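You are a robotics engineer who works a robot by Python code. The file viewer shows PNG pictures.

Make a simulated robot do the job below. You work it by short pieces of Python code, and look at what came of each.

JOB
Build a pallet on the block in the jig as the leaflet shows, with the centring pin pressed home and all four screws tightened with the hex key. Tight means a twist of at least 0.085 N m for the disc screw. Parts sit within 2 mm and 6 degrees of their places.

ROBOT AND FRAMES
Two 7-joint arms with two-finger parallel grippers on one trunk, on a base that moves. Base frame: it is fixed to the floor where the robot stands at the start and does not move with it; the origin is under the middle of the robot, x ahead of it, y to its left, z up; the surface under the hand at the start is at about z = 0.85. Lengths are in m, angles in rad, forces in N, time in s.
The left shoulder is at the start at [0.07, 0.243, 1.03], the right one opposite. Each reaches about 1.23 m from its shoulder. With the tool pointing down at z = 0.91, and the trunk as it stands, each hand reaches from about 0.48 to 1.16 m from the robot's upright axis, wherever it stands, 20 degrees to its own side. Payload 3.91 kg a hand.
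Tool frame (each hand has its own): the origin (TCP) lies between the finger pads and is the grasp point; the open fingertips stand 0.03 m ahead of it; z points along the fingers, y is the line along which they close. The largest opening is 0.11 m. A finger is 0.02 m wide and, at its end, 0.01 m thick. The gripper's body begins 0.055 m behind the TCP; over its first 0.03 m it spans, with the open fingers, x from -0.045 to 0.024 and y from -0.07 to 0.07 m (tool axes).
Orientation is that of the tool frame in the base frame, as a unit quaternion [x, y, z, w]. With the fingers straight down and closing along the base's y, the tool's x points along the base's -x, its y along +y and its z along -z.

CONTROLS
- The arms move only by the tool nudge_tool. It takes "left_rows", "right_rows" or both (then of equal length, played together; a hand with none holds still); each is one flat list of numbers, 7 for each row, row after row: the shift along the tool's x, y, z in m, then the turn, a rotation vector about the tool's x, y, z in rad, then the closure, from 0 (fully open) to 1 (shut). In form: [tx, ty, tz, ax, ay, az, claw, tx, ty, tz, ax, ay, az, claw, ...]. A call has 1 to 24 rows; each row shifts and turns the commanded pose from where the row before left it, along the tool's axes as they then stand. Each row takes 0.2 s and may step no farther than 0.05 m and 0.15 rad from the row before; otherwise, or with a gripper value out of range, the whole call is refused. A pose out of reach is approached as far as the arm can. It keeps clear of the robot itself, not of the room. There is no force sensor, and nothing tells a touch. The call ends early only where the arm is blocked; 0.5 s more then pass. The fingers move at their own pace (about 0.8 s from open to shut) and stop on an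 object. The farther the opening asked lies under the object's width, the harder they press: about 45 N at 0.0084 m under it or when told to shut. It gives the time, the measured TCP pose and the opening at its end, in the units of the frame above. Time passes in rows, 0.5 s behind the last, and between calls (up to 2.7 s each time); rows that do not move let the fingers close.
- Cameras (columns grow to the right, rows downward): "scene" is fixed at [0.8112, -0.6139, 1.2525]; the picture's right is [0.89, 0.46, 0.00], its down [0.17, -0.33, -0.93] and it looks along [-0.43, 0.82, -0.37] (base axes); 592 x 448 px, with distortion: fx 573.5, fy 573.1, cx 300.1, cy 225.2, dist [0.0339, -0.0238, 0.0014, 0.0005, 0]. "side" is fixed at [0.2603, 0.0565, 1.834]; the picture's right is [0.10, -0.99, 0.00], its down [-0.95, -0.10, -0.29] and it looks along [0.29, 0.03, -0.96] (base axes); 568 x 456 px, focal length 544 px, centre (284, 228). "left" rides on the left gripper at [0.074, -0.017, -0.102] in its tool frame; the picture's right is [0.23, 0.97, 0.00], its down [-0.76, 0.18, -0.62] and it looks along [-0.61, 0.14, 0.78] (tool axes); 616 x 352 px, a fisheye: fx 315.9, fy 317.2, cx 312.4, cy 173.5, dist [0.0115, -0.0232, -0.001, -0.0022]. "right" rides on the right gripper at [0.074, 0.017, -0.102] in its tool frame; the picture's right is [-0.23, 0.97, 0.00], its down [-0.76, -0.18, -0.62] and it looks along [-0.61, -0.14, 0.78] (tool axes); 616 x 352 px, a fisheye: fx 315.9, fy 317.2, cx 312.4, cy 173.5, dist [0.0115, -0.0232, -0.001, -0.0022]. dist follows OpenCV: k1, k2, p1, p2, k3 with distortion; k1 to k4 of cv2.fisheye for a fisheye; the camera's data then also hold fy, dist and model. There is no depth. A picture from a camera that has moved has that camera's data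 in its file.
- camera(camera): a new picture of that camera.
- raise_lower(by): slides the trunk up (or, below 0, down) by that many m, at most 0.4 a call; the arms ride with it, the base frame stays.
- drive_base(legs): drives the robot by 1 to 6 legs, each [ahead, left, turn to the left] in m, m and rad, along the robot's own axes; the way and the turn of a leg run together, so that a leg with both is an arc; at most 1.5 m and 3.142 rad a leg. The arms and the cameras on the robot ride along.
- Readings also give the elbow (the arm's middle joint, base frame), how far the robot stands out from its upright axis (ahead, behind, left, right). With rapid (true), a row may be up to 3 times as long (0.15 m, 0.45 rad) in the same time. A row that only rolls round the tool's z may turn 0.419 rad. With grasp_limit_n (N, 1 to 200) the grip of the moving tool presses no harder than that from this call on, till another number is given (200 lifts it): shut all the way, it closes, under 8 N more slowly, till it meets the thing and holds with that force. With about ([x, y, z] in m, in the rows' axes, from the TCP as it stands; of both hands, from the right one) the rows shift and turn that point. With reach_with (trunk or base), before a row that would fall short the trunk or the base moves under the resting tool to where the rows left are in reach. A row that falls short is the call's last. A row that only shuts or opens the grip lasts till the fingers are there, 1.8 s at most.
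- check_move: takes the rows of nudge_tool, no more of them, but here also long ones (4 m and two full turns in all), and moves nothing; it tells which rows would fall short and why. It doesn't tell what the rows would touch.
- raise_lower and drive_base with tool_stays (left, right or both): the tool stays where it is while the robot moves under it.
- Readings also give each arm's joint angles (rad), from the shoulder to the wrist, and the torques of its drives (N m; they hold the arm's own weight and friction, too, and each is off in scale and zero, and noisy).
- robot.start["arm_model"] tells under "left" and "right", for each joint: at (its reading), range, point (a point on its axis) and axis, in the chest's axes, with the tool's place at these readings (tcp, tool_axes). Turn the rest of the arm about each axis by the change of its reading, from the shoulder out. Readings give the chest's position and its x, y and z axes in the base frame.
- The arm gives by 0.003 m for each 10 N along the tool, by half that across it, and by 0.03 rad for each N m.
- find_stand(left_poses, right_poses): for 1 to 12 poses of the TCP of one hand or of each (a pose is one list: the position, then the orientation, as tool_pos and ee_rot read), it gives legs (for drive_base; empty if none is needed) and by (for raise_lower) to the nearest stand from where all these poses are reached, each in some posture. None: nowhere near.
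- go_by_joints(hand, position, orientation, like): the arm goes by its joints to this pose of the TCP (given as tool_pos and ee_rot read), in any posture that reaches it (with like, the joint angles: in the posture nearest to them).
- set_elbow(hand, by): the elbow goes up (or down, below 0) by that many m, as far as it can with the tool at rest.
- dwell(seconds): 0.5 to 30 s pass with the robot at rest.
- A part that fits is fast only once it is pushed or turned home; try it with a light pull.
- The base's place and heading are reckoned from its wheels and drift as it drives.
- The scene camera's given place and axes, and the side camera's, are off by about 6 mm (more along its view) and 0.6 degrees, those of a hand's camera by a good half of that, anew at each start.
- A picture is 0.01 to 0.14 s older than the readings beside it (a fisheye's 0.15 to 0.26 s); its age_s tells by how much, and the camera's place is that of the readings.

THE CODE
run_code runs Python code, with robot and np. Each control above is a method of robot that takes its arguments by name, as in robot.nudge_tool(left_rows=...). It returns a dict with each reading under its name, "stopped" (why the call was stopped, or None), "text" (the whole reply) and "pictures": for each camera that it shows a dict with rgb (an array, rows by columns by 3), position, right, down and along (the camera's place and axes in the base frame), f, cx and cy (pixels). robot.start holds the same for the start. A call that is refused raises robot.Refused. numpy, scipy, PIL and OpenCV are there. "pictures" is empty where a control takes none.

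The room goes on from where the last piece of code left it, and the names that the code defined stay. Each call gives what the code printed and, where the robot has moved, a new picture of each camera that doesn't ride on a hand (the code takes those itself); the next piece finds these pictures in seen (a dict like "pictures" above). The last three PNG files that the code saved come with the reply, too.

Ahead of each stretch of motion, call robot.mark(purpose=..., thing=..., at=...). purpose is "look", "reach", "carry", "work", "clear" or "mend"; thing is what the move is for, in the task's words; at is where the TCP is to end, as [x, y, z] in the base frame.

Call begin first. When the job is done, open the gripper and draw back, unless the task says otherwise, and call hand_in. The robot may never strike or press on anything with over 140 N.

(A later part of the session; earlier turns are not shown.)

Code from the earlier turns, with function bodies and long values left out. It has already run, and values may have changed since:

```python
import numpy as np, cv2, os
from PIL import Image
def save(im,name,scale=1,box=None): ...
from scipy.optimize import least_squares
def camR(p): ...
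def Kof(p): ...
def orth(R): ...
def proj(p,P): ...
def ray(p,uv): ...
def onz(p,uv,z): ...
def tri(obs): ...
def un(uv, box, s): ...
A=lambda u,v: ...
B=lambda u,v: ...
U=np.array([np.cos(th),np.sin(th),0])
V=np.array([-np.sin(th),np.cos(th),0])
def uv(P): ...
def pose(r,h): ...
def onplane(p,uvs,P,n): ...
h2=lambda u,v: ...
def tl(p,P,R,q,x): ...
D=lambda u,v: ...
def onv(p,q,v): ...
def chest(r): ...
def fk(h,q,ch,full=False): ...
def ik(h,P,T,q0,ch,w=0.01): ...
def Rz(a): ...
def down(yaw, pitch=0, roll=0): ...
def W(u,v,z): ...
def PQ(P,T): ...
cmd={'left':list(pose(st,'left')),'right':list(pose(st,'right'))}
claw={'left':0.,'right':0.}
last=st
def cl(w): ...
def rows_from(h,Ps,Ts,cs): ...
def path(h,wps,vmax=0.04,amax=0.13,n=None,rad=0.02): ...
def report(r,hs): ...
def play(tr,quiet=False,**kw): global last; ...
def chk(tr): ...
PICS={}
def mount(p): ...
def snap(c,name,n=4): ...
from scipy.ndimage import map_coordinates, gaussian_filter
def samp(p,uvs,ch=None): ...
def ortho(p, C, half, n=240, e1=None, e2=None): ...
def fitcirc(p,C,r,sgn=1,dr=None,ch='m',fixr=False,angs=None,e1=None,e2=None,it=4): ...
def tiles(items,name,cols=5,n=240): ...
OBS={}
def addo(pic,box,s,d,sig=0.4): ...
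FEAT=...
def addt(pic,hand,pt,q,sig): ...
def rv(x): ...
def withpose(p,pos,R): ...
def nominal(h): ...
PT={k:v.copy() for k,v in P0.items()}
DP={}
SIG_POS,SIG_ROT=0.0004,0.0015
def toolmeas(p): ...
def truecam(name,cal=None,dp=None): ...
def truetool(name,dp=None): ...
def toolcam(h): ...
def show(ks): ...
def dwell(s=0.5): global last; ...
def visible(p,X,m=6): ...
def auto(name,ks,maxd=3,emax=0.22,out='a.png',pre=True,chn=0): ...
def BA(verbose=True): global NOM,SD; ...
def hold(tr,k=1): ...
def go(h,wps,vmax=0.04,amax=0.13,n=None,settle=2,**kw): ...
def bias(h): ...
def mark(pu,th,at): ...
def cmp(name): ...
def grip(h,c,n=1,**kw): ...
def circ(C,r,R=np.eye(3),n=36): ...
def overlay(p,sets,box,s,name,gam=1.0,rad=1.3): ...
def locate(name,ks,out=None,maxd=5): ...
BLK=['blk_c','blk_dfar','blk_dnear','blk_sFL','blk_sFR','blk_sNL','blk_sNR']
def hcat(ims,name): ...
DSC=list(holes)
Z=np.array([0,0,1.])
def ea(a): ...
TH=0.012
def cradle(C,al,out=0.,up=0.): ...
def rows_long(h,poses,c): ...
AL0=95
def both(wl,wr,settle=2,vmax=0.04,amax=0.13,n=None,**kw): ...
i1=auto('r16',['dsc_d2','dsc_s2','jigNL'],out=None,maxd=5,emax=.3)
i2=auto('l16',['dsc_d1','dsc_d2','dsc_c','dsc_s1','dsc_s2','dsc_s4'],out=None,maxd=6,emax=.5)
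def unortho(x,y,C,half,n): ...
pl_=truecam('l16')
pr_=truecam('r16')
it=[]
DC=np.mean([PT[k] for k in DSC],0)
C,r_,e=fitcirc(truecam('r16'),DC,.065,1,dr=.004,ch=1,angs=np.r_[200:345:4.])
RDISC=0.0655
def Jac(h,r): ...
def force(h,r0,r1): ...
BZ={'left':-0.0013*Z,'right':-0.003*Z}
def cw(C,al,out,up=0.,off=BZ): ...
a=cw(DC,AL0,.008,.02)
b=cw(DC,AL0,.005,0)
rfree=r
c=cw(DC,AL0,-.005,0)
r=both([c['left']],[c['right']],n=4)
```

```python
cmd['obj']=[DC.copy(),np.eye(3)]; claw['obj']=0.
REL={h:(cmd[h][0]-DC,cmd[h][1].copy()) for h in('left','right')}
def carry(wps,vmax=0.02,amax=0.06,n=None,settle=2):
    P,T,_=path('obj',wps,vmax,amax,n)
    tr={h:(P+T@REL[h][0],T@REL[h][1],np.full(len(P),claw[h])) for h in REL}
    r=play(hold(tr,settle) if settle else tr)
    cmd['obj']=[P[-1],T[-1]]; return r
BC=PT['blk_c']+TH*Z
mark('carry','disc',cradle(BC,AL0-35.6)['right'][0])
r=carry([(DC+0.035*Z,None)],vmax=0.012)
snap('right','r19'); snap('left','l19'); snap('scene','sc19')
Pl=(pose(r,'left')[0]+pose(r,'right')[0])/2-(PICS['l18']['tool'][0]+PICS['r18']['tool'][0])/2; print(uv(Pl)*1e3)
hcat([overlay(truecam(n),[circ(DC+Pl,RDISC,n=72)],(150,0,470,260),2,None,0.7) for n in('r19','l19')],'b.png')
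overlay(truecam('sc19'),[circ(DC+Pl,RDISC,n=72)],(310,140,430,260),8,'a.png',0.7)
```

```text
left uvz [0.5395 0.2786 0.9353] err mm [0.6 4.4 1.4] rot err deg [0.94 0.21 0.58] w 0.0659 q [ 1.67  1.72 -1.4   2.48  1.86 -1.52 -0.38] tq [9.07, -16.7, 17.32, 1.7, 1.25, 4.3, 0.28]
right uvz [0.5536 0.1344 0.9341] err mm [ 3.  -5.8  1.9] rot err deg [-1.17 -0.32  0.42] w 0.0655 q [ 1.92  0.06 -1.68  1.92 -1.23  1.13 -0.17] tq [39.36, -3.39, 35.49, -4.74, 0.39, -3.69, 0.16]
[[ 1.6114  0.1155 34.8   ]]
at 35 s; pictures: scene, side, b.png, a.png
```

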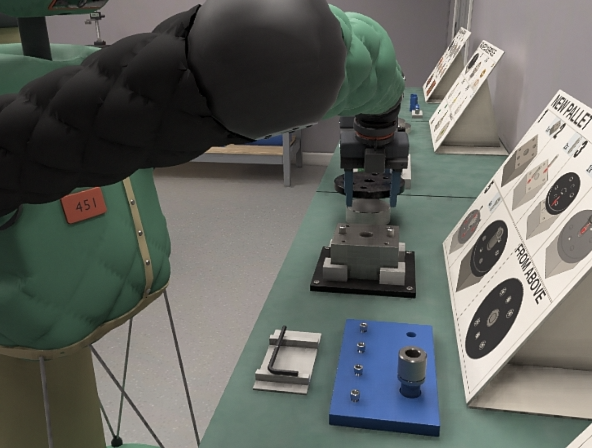

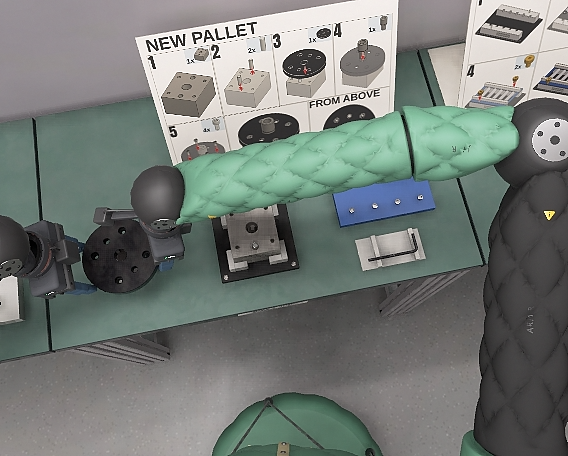

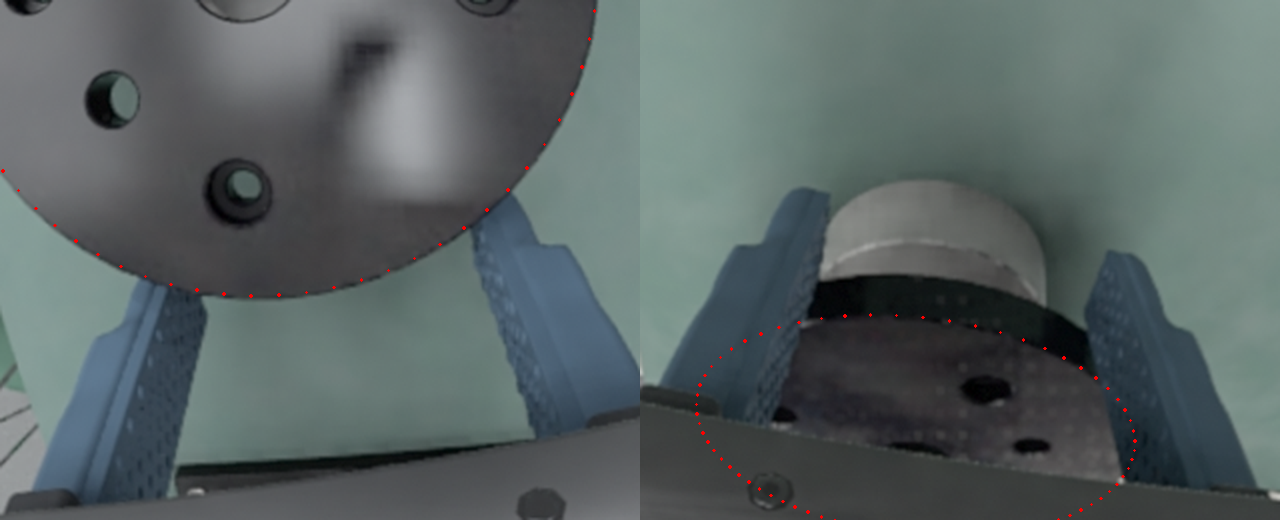

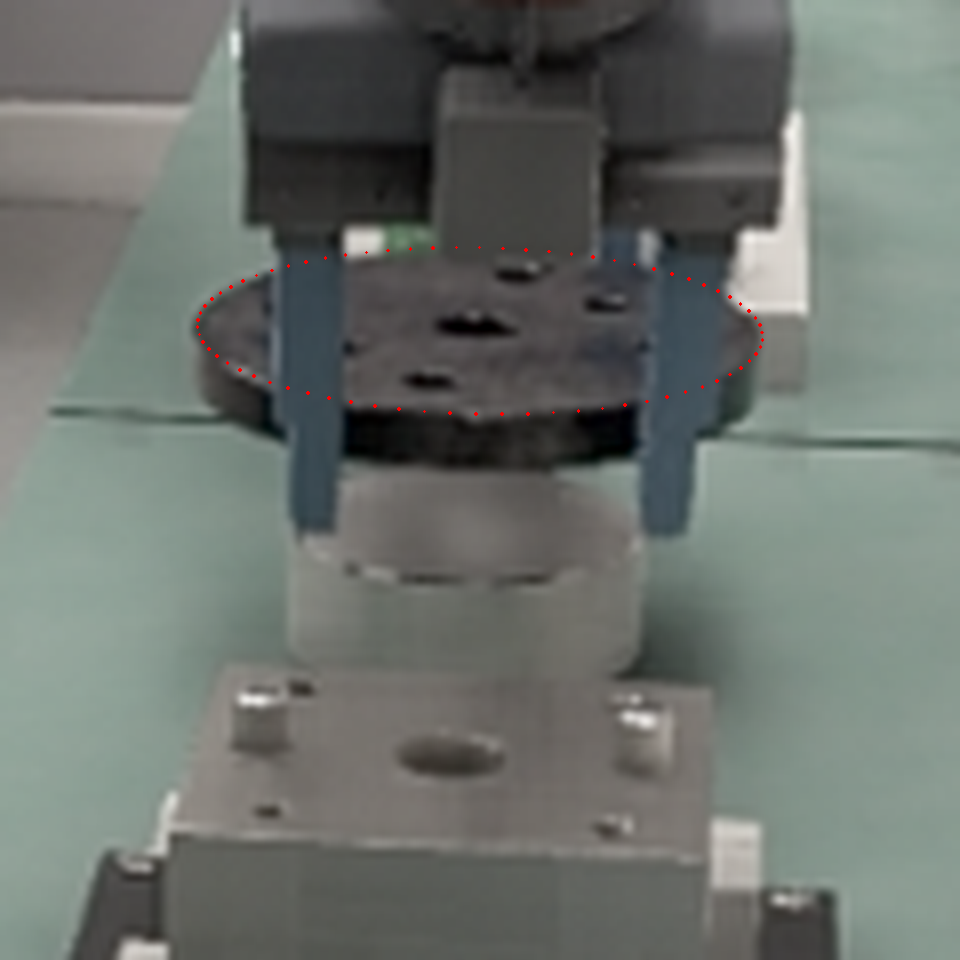

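```python
zt=0.967; R1=Rz(-35.6)
a=DC+(BC-DC)*0.12; a[2]=zt-0.003; b=DC+(BC-DC)*0.9; b[2]=zt; e=BC.copy(); e[2]=0.945
r=carry([(a,Rz(-4)),(b,Rz(-33)),(e,R1)],vmax=0.02,amax=0.06)
snap('right','r20'); snap('left','l20'); snap('scene','sc20'); snap('side','sd20')
save(np.clip(PICS['r20']['rgb'],0,255),'a.png',2); save(np.clip(PICS['l20']['rgb'],0,255),'b.png',2)
overlay(truecam('sc20'),[circ(e,RDISC,n=72)],(300,170,440,300),8,'c.png',0.7)
```

```text
left uvz [0.5912 0.0368 0.9519] err mm [4.7 2.2 1.5] rot err deg [ 0.75 -0.3   0.07] w 0.0659 q [ 1.7   1.1  -1.46  2.3   1.89 -1.49 -0.58] tq [29.84, -18.81, 19.87, 1.19, 1.33, 3.87, 0.5]
right uvz [ 0.5171 -0.0852  0.95  ] err mm [-0.9 -4.1  1.3] rot err deg [-1.02 -0.02 -0.39] w 0.0658 q [ 2.06  0.48 -1.81  2.25 -1.34  1.08  0.38] tq [37.38, -4.91, 30.36, -9.18, -2.23, -3.33, -0.09]
at 38 s; pictures: scene, side, a.png, b.png, c.png
```

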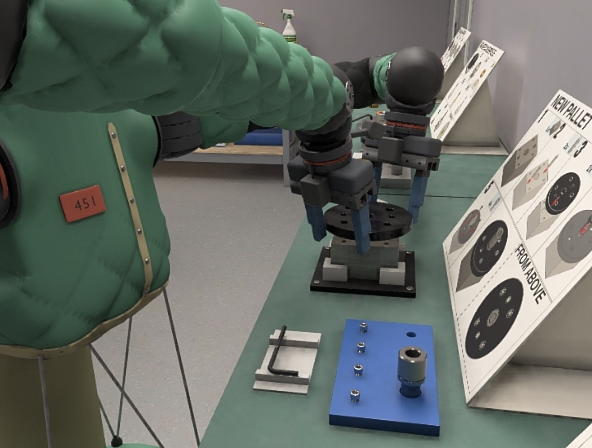

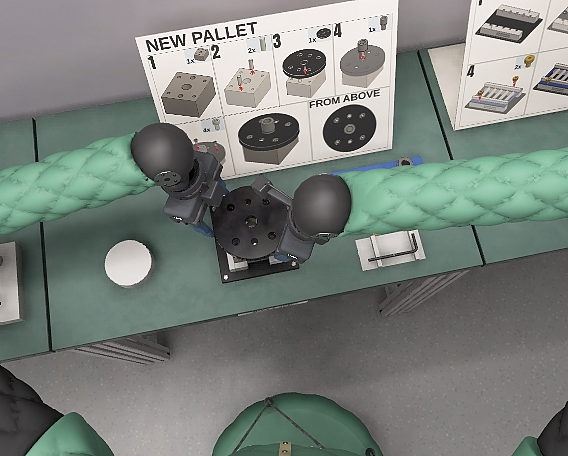

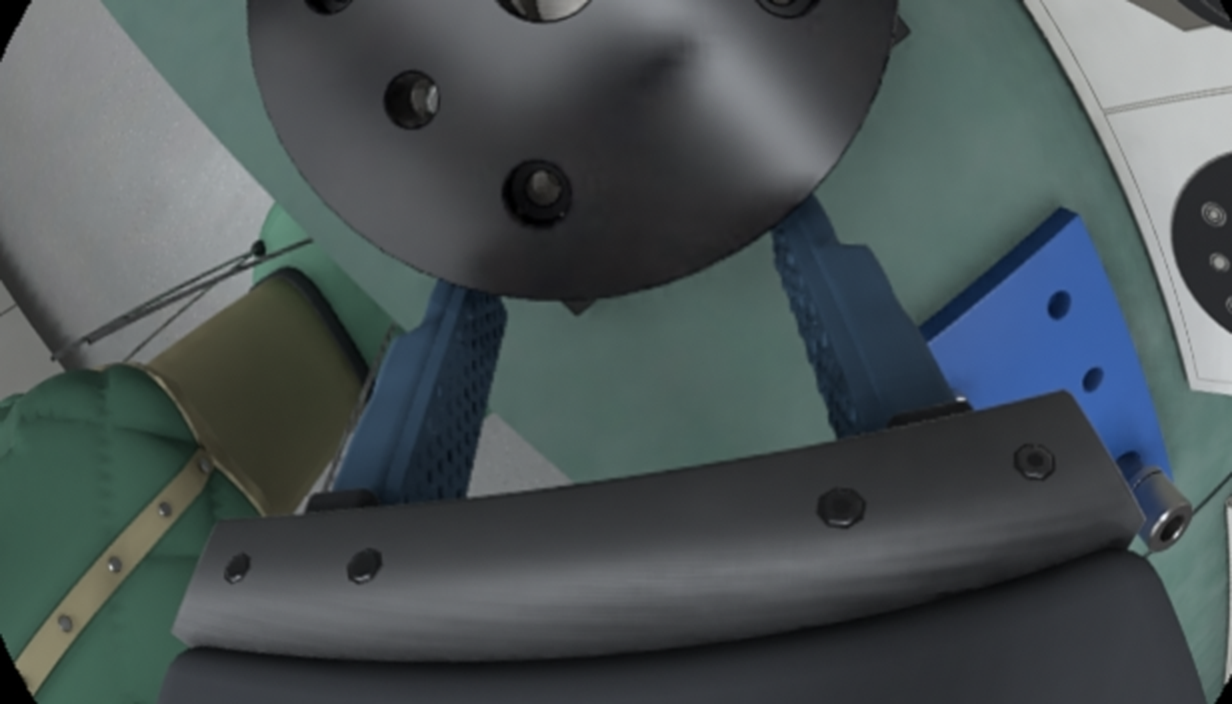

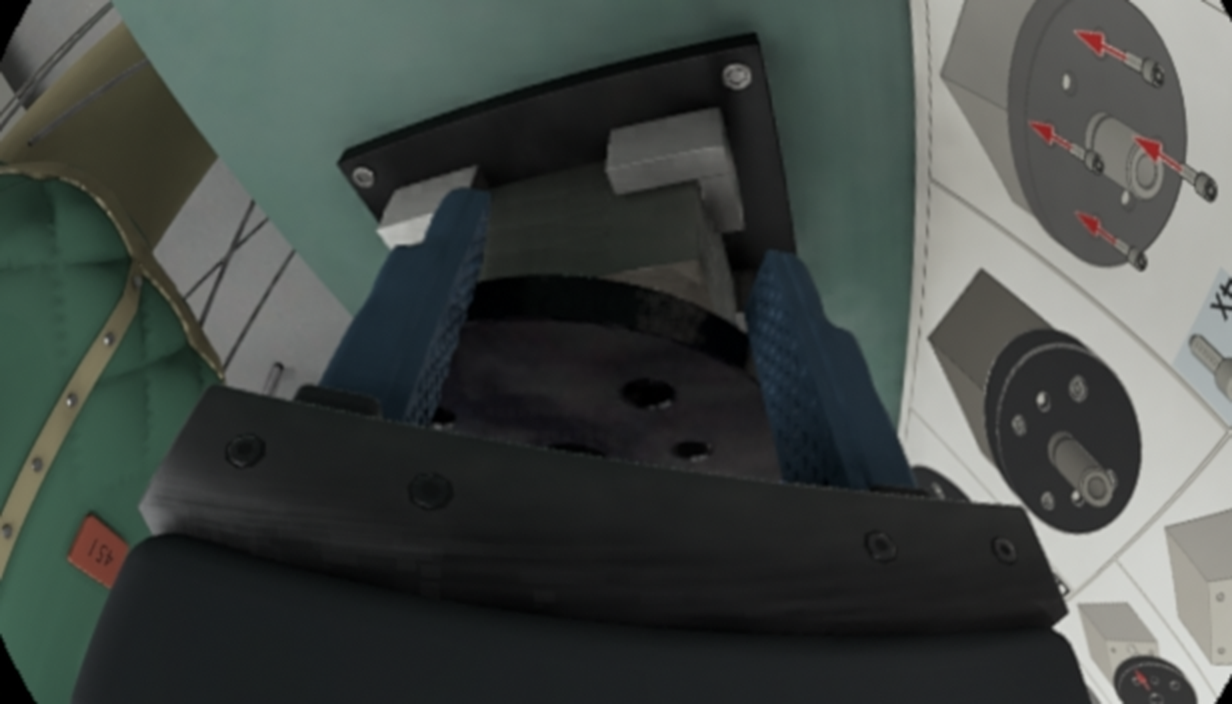

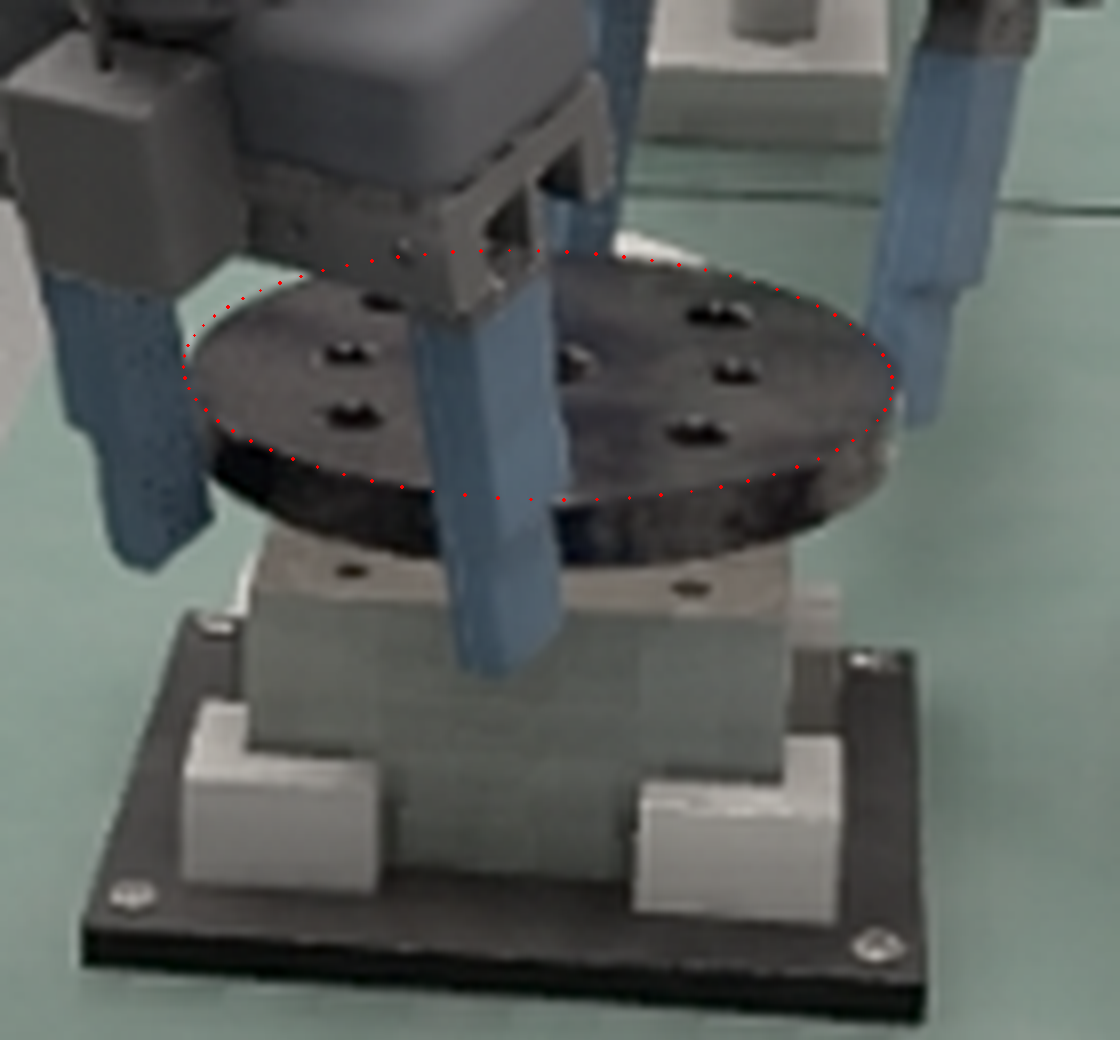

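```python
ang_b=np.degrees(np.arctan2(*(uv(PT['blk_dfar']-PT['blk_dnear'])[0][[1,0]])))
EB=np.stack([ea(ang_b),ea(ang_b+90),Z],1); BC0=np.mean([PT[k] for k in BLK],0)
print('block pattern',{k:((PT[k]-BC0)@EB*1e3).round(2)[:2].tolist() for k in BLK})
dd=.0358; ds=.0309
MOD={'dsc_c':(0,0),'dsc_d1':(dd,0),'dsc_d2':(-dd,0),'dsc_s1':(ds,-ds),'dsc_s2':(-ds,-ds),'dsc_s3':(-ds,ds),'dsc_s4':(ds,ds)}
MOD={k:np.r_[v,0.] for k,v in MOD.items()}
PT['th1']=np.r_[PT['dow1'][:2],PT['trayFL'][2]]; PT['th2']=np.r_[PT['dow2'][:2],PT['trayFL'][2]]; FEAT['th1']=(.006,1); FEAT['th2']=(.006,1)
def edgepts(p,C,R,r,angs,sgn=1,dr=.0015,ch='m'):
    a=np.radians(angs); d=np.cos(a)[:,None]*R[:,0]+np.sin(a)[:,None]*R[:,1]; rs=r+np.linspace(-dr,dr,61)
    P=C+rs[None,:,None]*d[:,None,:]; q=proj(p,P.reshape(-1,3)); I=samp(p,q,ch).reshape(len(a),-1)
    H,Wd=p['rgb'].shape[:2]; ok=((q[:,0]>1)&(q[:,0]<Wd-2)&(q[:,1]>1)&(q[:,1]<H-2)).reshape(len(a),-1).all(1)
    g=np.gradient(gaussian_filter(I,(0,1.5)),axis=1); g=np.abs(g) if sgn==0 else g*sgn
    j=g[:,2:-2].argmax(1)+2; ok&=(j>2)&(j<58)
    return q.reshape(len(a),-1,2)[np.arange(len(a)),j][ok]
def discpose(x): return BC0+EB@x[:3], EB@rv(x[3:6])
def fitdisc(rn,ln,sdn,scn,x0,out='a.png'):
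    x=np.r_[x0,np.zeros(12),RDISC]
    for rep in range(3):
        C,R=discpose(x); cams={rn:truecam(rn,dp=x[6:12]),ln:truecam(ln,dp=x[12:18]),sdn:truecam(sdn),scn:truecam(scn)}
        obs=[];wob=[];it=[]
        for n,ks,sg in((rn,['dsc_d2','dsc_s2'],.15),(sdn,list(MOD),.25),(ln,['dsc_s4','dsc_d1'],.6),(scn,['dsc_d1','dsc_d2','dsc_s1','dsc_s2','dsc_s4'],.45)):
            for k in ks:
                r0=FEAT[k][0]-(0 if n==rn else .0007)
                c,r_,e=fitcirc(cams[n],C+R@MOD[k],r0,1,dr=.0025 if rep==0 or n!=rn else .001,e1=R[:,0],e2=R[:,1],fixr=(n!=rn)); obs.append((n,k,proj(cams[n],c)[0],sg))
                if n in(rn,sdn): it.append((cams[n],c,r0*2,[r_],'%s %s %.2f'%(n,k,e)))
        for n,ks,sg in((rn,['th1','th2','pin'],.5),(ln,['jigFL','jigNL'],.3)):
            for k in ks:
                c,r_,e=fitcirc(cams[n],PT[k],*FEAT[k],ch=(2 if k[:2]=='th' else 0)); wob.append((n,k,proj(cams[n],c)[0],sg)); it.append((cams[n],c,FEAT[k][0]*2,[r_],'%s %s %.2f'%(n,k,e)))
        rim=edgepts(cams[rn],C,R,x[18],np.arange(0,360,3.),1,.003 if rep==0 else .0012,1)
        def f(x):
            C,R=discpose(x); cm=dict(cams); cm[rn]=truecam(rn,dp=x[6:12]); cm[ln]=truecam(ln,dp=x[12:18])
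            r=[(proj(cm[n],C+R@MOD[k])[0]-q)/sg for n,k,q,sg in obs]+[(proj(cm[n],PT[k])[0]-q)/sg for n,k,q,sg in wob]
            r.append((np.linalg.norm(onplane(cm[rn],rim,C,R[:,2])-C,axis=1)-x[18])/.0003)
            r.append(x[6:18]/np.tile(np.r_[[SIG_POS]*3,[SIG_ROT]*3],2)/1.3); r.append([(x[18]-RDISC)/.0004]); r.append(x[3:5]/.02)
            return np.concatenate(r)
        s=least_squares(f,x,x_scale=1e-3,loss='soft_l1',f_scale=2.); x=s.x
    sd=np.sqrt(np.diag(np.linalg.inv(s.jac.T@s.jac)))
    DP[rn]=x[6:12]; DP[ln]=x[12:18]
    print('disc offset mm',(x[:3]*1e3).round(2),'+-',(sd[:3]*1e3).round(2),'rot deg',np.degrees(x[3:6]).round(2),'+-',np.degrees(sd[3:6]).round(2),'R',x[18].round(5),'dp',(x[6:18]*1e3).round(1))
    print([(n,k,s.fun[2*i:2*i+2].round(1).tolist()) for i,(n,k,_,_) in enumerate(obs+wob) if np.abs(s.fun[2*i:2*i+2]).max()>2])
    if out: tiles(it,out,7,180)
    return x[:6]
xd=fitdisc('r20','l20','sd20','sc20',np.r_[.001,-.001,.0295,0,0,0])
def showdisc(n,xd,name):
    C,R=discpose(xd)
    sets=[np.vstack([circ(C+R@MOD[k],FEAT[k][0],R) for k in MOD]),np.vstack([circ(PT[k]+.0102*Z,.0045) for k in('blk_dnear','blk_dfar')]),np.vstack([circ(PT[k],FEAT[k][0]) for k in('blk_c','blk_sNR','blk_sNL','blk_sFR')])]
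    overlay(truecam(n),sets,(140,0,310,125),8,name,0.5)
showdisc('r20',xd,'b.png')
```

```text
block pattern {'blk_c': [0.0, -0.0], 'blk_dfar': [35.95, -0.02], 'blk_dnear': [-35.8, -0.02], 'blk_sFL': [30.86, 30.97], 'blk_sFR': [31.03, -30.87], 'blk_sNL': [-31.09, 30.97], 'blk_sNR': [-30.95, -31.04]}
disc offset mm [ 1.18 -0.6  30.93] +- [0.16 0.17 0.25] rot deg [-0.33 -0.17 -1.21] +- [0.25 0.27 0.15] R 0.06556 dp [-0.5 -0.9 -0.5 -1.3 -0.1 -1.1 -0.9  0.6  1.2  0.9  1.8 -3.2]
[('sd20', 'dsc_c', [2.1, 2.9]), ('l20', 'jigNL', [-2.0, -1.9])]
at 38 s; pictures: a.png, b.png
```

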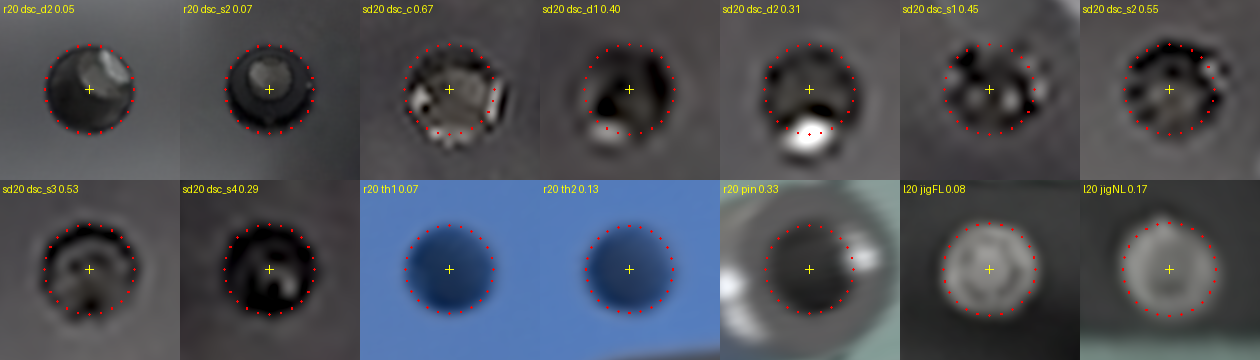

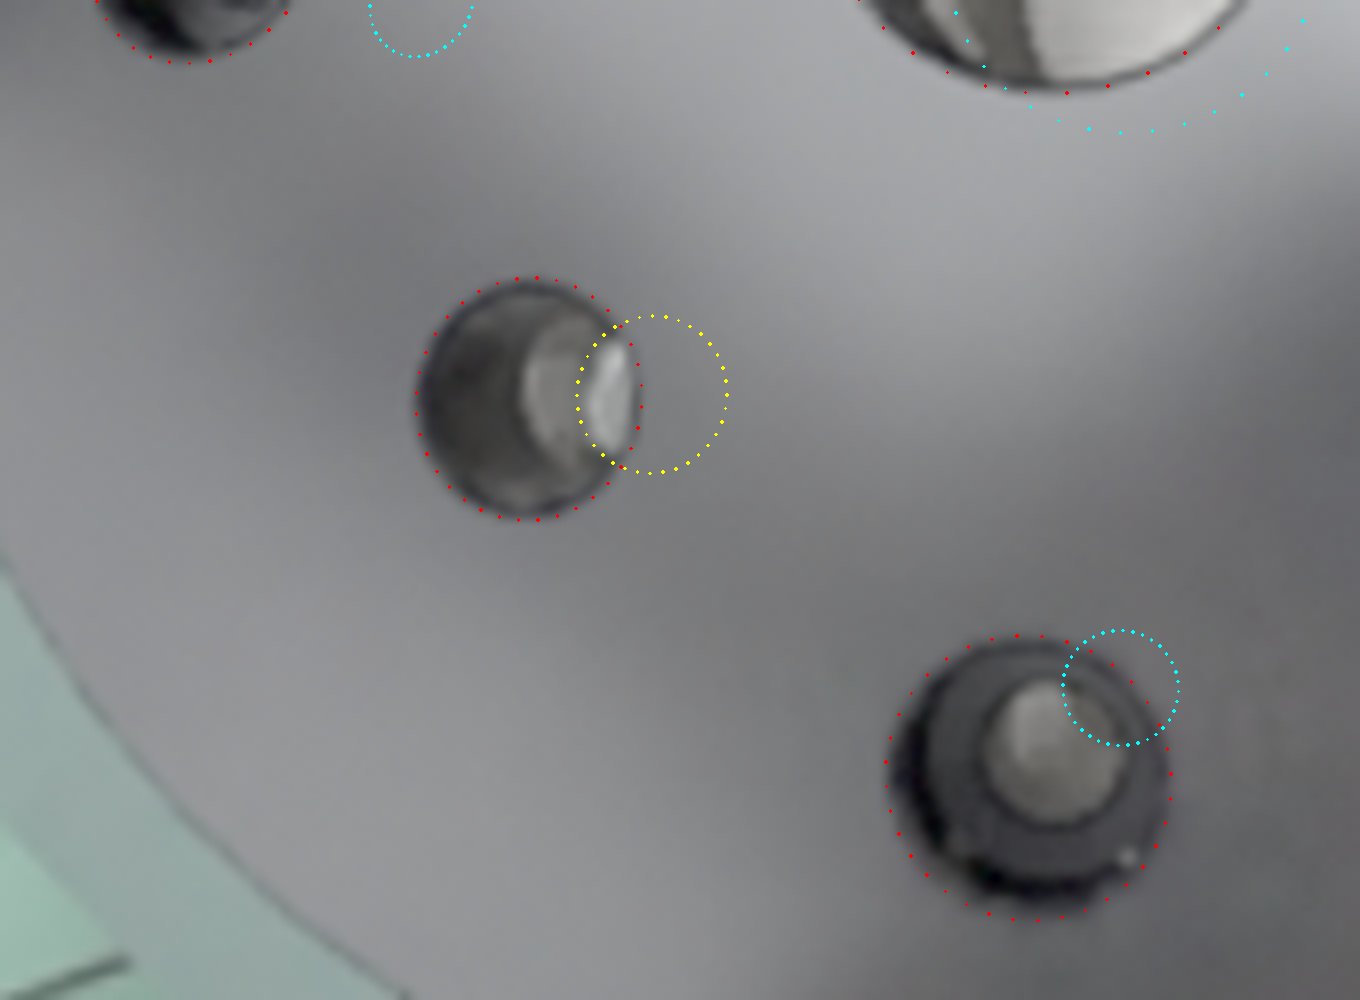

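```python
def corr(xd,h):
    C,R=discpose(xd); Cg=BC0+h*Z; dR=EB@R.T
    P,T=cmd['obj']; return (Cg+dR@(P-C),dR@T)
r=carry([corr(xd,.0238)],n=3)
snap('right','r21'); snap('left','l21'); snap('scene','sc21'); snap('side','sd21')
xd=fitdisc('r21','l21','sd21','sc21',np.r_[0,0,.0238,0,0,0],out=None)
showdisc('r21',xd,'b.png')
```

```text
left uvz [0.5872 0.0396 0.9454] err mm [3.2 3.8 1.9] rot err deg [ 0.79 -0.18  0.12] w 0.0659 q [ 1.69  1.11 -1.47  2.31  1.88 -1.48 -0.55] tq [29.45, -17.94, 19.64, 1.44, 1.39, 3.84, 0.46]
right uvz [ 0.5169 -0.0864  0.943 ] err mm [-1.2 -5.2  1.7] rot err deg [-0.95 -0.02 -0.24] w 0.0659 q [ 2.04  0.48 -1.81  2.25 -1.34  1.07  0.36] tq [37.18, -5.37, 30.18, -9.06, -2.13, -3.24, -0.24]
disc offset mm [-0.92  0.33 23.85] +- [0.16 0.2  0.23] rot deg [-0.09 -0.05  0.12] +- [0.24 0.26 0.15] R 0.0656 dp [-0.8 -0.1  0.2 -0.7 -0.8 -1.4 -0.4 -0.7  0.9 -0.6 -2.  -4.3]
[('sd21', 'dsc_c', [1.5, 2.7]), ('sd21', 'dsc_d1', [4.0, -2.4]), ('sd21', 'dsc_d2', [2.1, -4.5]), ('sd21', 'dsc_s3', [-2.2, 0.0]), ('l21', 'jigFL', [2.1, 1.6])]
at 39 s; pictures: scene, side, b.png
```

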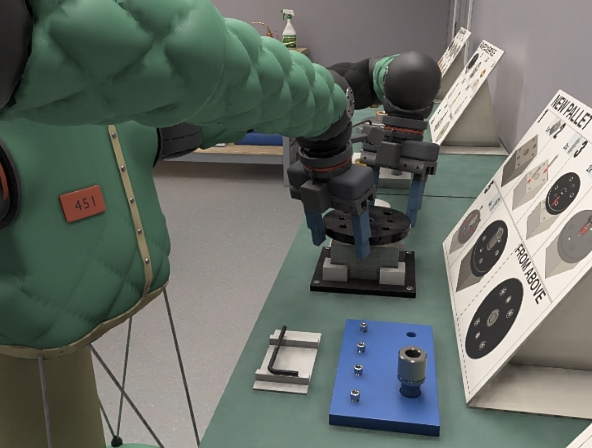

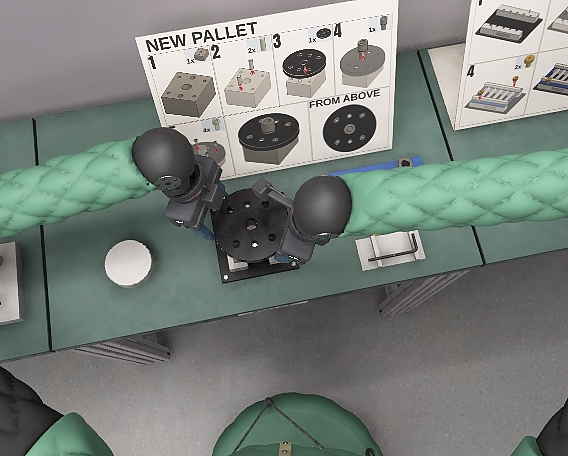

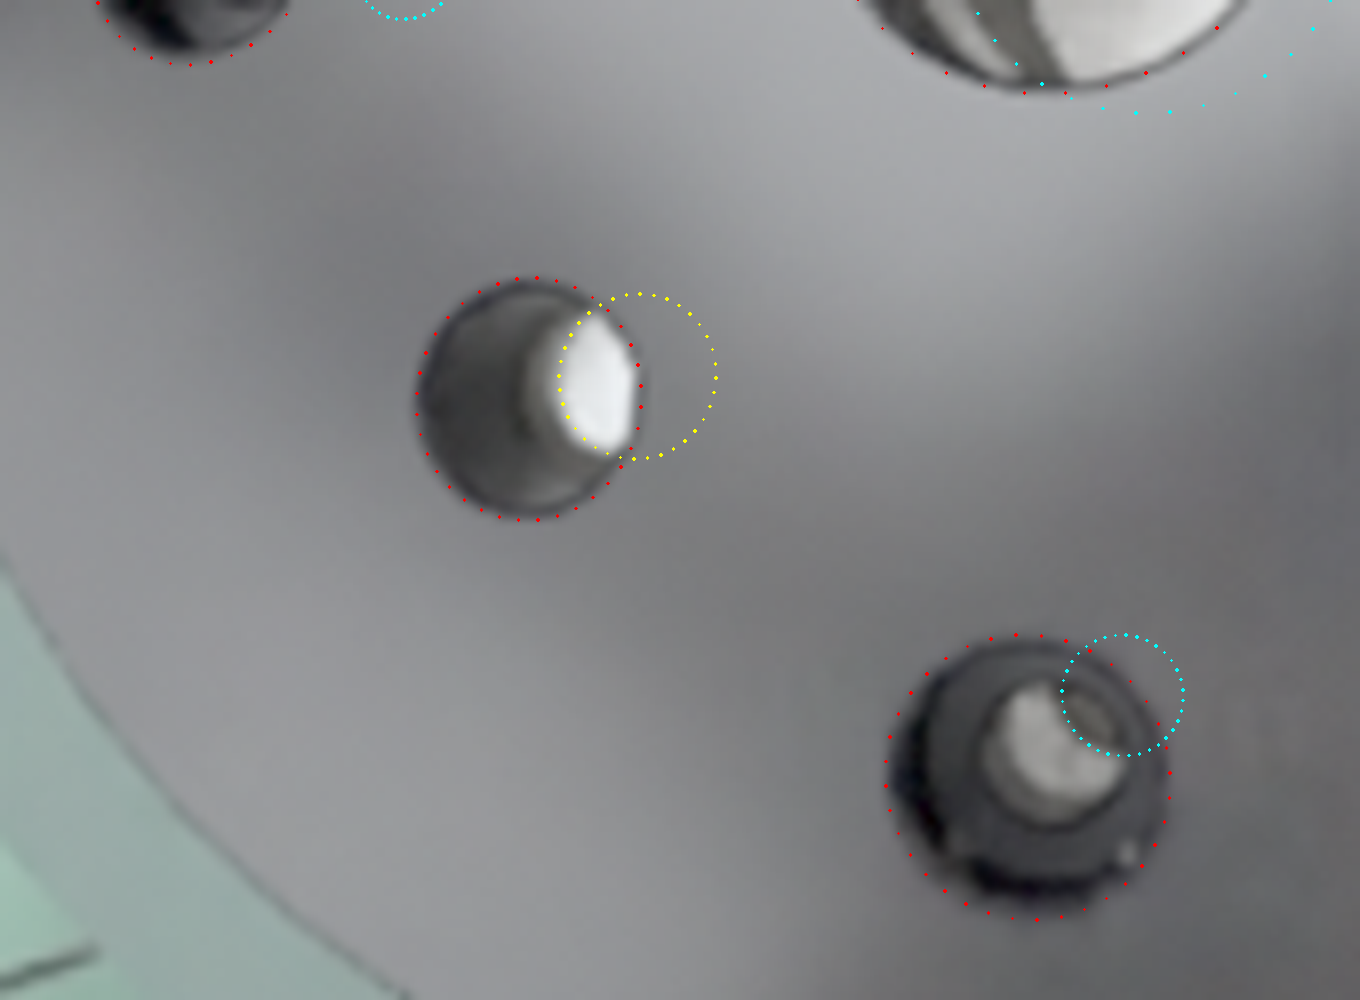

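```python
P,T=cmd['obj']; r0=last
d=EB@np.array([.0007,-.0002,0])
r=carry([(P+d-.0015*Z,None),(P+d-.0135*Z,None)],vmax=0.004)
for h in('left','right'): print(h,force(h,r0,r))
snap('right','r22'); snap('left','l22'); snap('scene','sc22'); snap('side','sd22')
xd=fitdisc('r22','l22','sd22','sc22',np.r_[0,0,.012,0,0,0],out=None)
showdisc('r22',xd,'b.png')
C,R=discpose(xd)
overlay(truecam('sc22'),[circ(BC0+.012*Z,RDISC,n=72)],(310,195,430,290),9,'c.png',0.7)
```

```text
left uvz [0.5862 0.0397 0.9331] err mm [1.5 4.  3.1] rot err deg [ 0.61 -0.28  0.46] w 0.066 q [ 1.67  1.11 -1.47  2.32  1.86 -1.47 -0.55] tq [27.49, -15.5, 18.1, 1.93, 1.06, 3.18, 0.48]
right uvz [ 0.5172 -0.087   0.9305] err mm [-1.5 -5.5  2.7] rot err deg [-0.64 -0.24 -0.02] w 0.0656 q [ 2.02  0.48 -1.82  2.26 -1.38  1.06  0.36] tq [34.98, -4.79, 26.27, -7.49, -1.77, -2.49, 0.01]
left [-0.6  5.9 -3.1]
right [-1.6 -4.2 -5.6]
disc offset mm [-0.3  -0.52 14.02] +- [0.16 0.16 0.24] rot deg [-0.54  0.32  0.04] +- [0.25 0.26 0.15] R 0.06545 dp [-0.2 -0.2 -0.2 -1.  -0.5 -1.7  0.3 -0.4  2.6 -0.2 -2.7 -6.7]
[('sd22', 'dsc_c', [-1.2, 3.6]), ('sd22', 'dsc_d1', [1.0, 3.1]), ('sd22', 'dsc_s2', [1.4, -2.9])]
at 41 s; pictures: scene, side, b.png, c.png
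```

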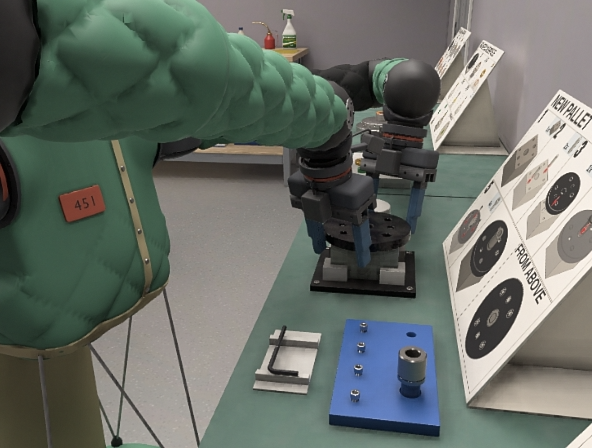

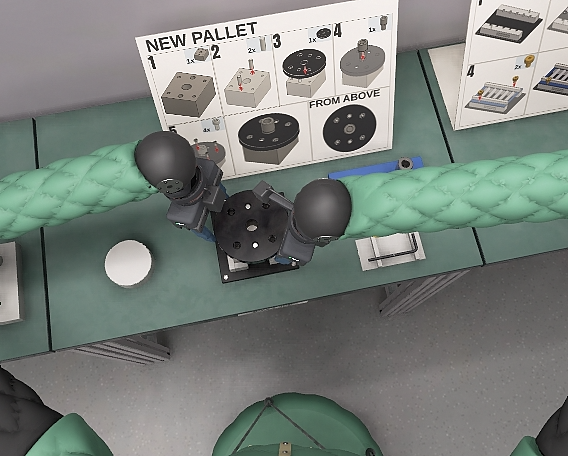

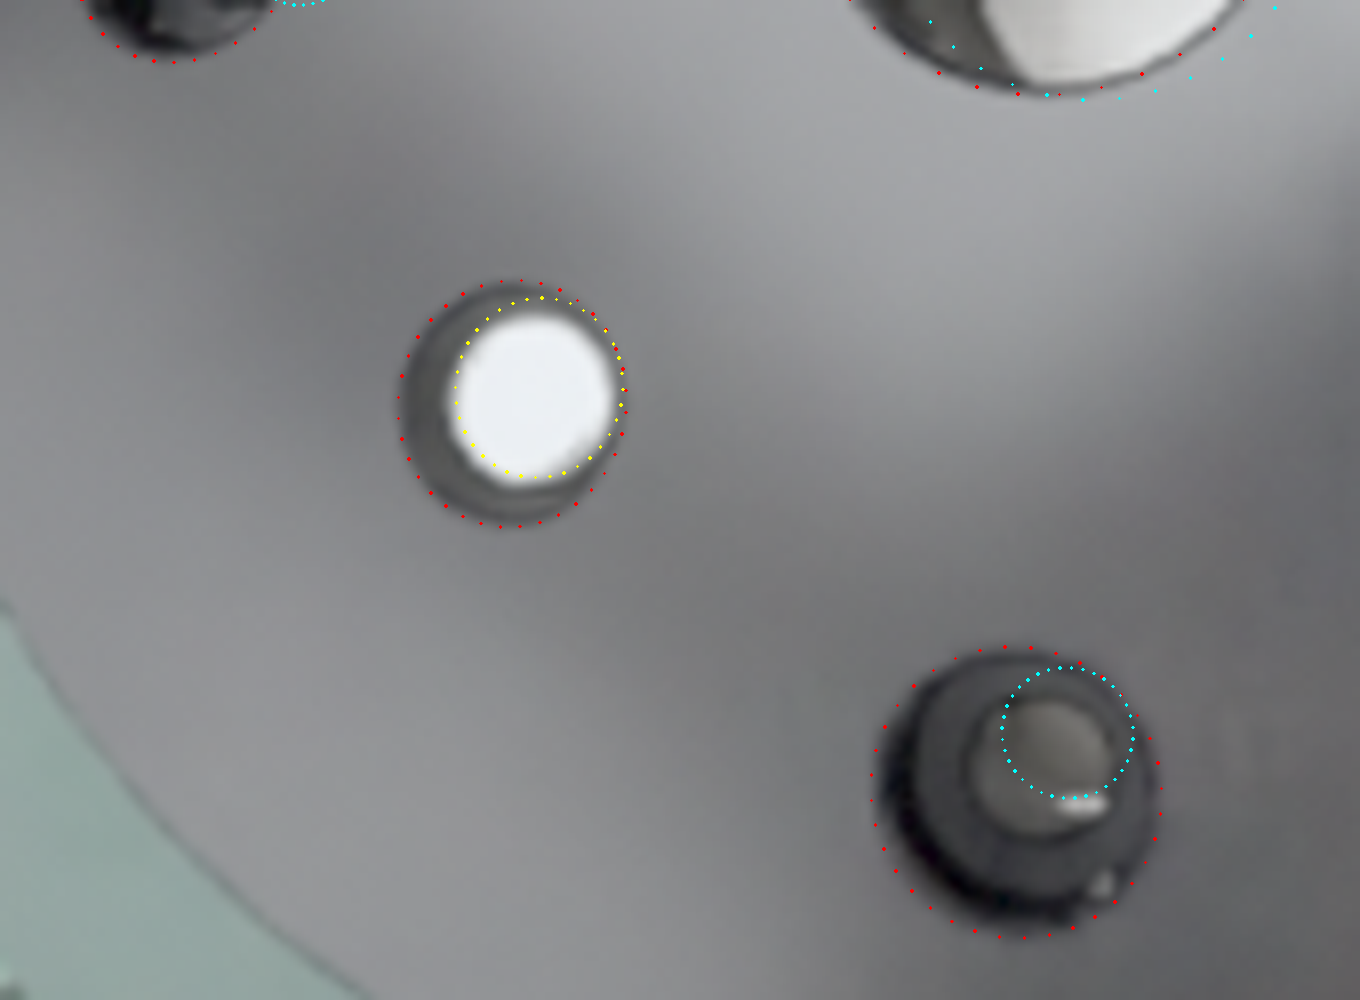

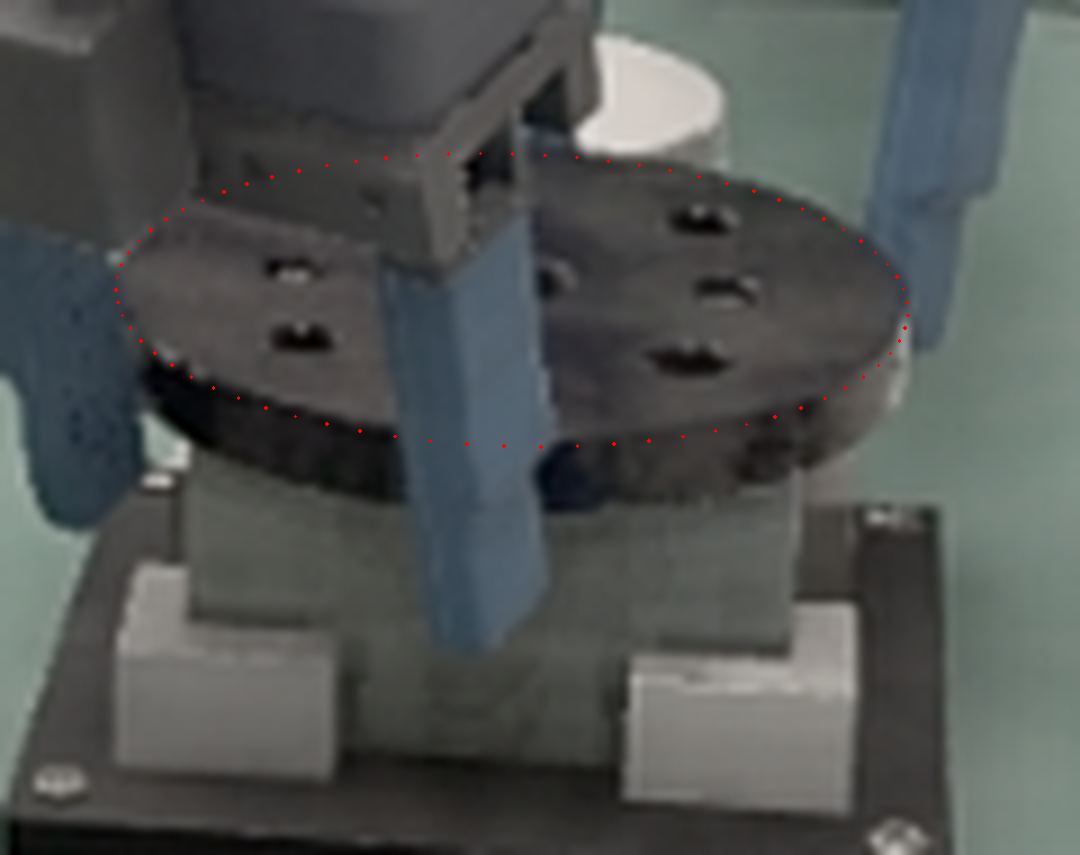

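```python
e=ea(AL0-35.6+1.2)
mark('clear','disc',cmd['right'][0]-.014*e)
r=both([(cmd['left'][0]+.014*e+.002*Z,None)],[(cmd['right'][0]-.014*e+.002*Z,None)],n=3)
snap('right','r23'); snap('left','l23'); snap('scene','sc23',8); snap('side','sd23')
xd=fitdisc('r23','l23','sd23','sc23',np.r_[0,0,.013,0,0,0],out=None)
sets=[circ(BC0+.012*Z,.065,n=90),circ(BC0,.065,n=90)]
overlay(truecam('l23'),sets,(220,110,400,220),7,'b.png',0.5)
overlay(truecam('sc23'),sets,(310,195,430,290),9,'c.png',0.7)
```

```text
left uvz [0.5923 0.047  0.9334] err mm [ 0.7 -0.8  1.4] rot err deg [ 0.05 -0.17  0.21] w 0.0651 q [ 1.66  1.13 -1.46  2.31  1.87 -1.47 -0.58] tq [29.28, -4.01, 18.12, -2.04, -0.42, -0.15, 0.56]
right uvz [ 0.5128 -0.0945  0.9315] err mm [ 1.  -0.8  1.7] rot err deg [-0.13  0.05 -0.13] w 0.0648 q [ 2.02  0.5  -1.82  2.27 -1.37  1.06  0.35] tq [35.3, -0.68, 21.43, -3.84, 0.0, -0.04, -0.07]
disc offset mm [-0.06 -0.46 13.82] +- [0.15 0.18 0.25] rot deg [-0.43 -0.15  0.02] +- [0.29 0.3  0.15] R 0.06557 dp [-0.4 -0.8  0.5 -0.6 -0.8 -1.  -0.9  0.   1.2 -0.3 -0.  -2.8]
[('sd23', 'dsc_c', [-1.6, 3.1]), ('sd23', 'dsc_d1', [0.8, 2.8]), ('sd23', 'dsc_s2', [-0.6, -2.7]), ('sd23', 'dsc_s3', [2.4, -0.6]), ('l23', 'dsc_d1', [-0.3, 2.7])]
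at 42 s; pictures: scene, side, b.png, c.png
```

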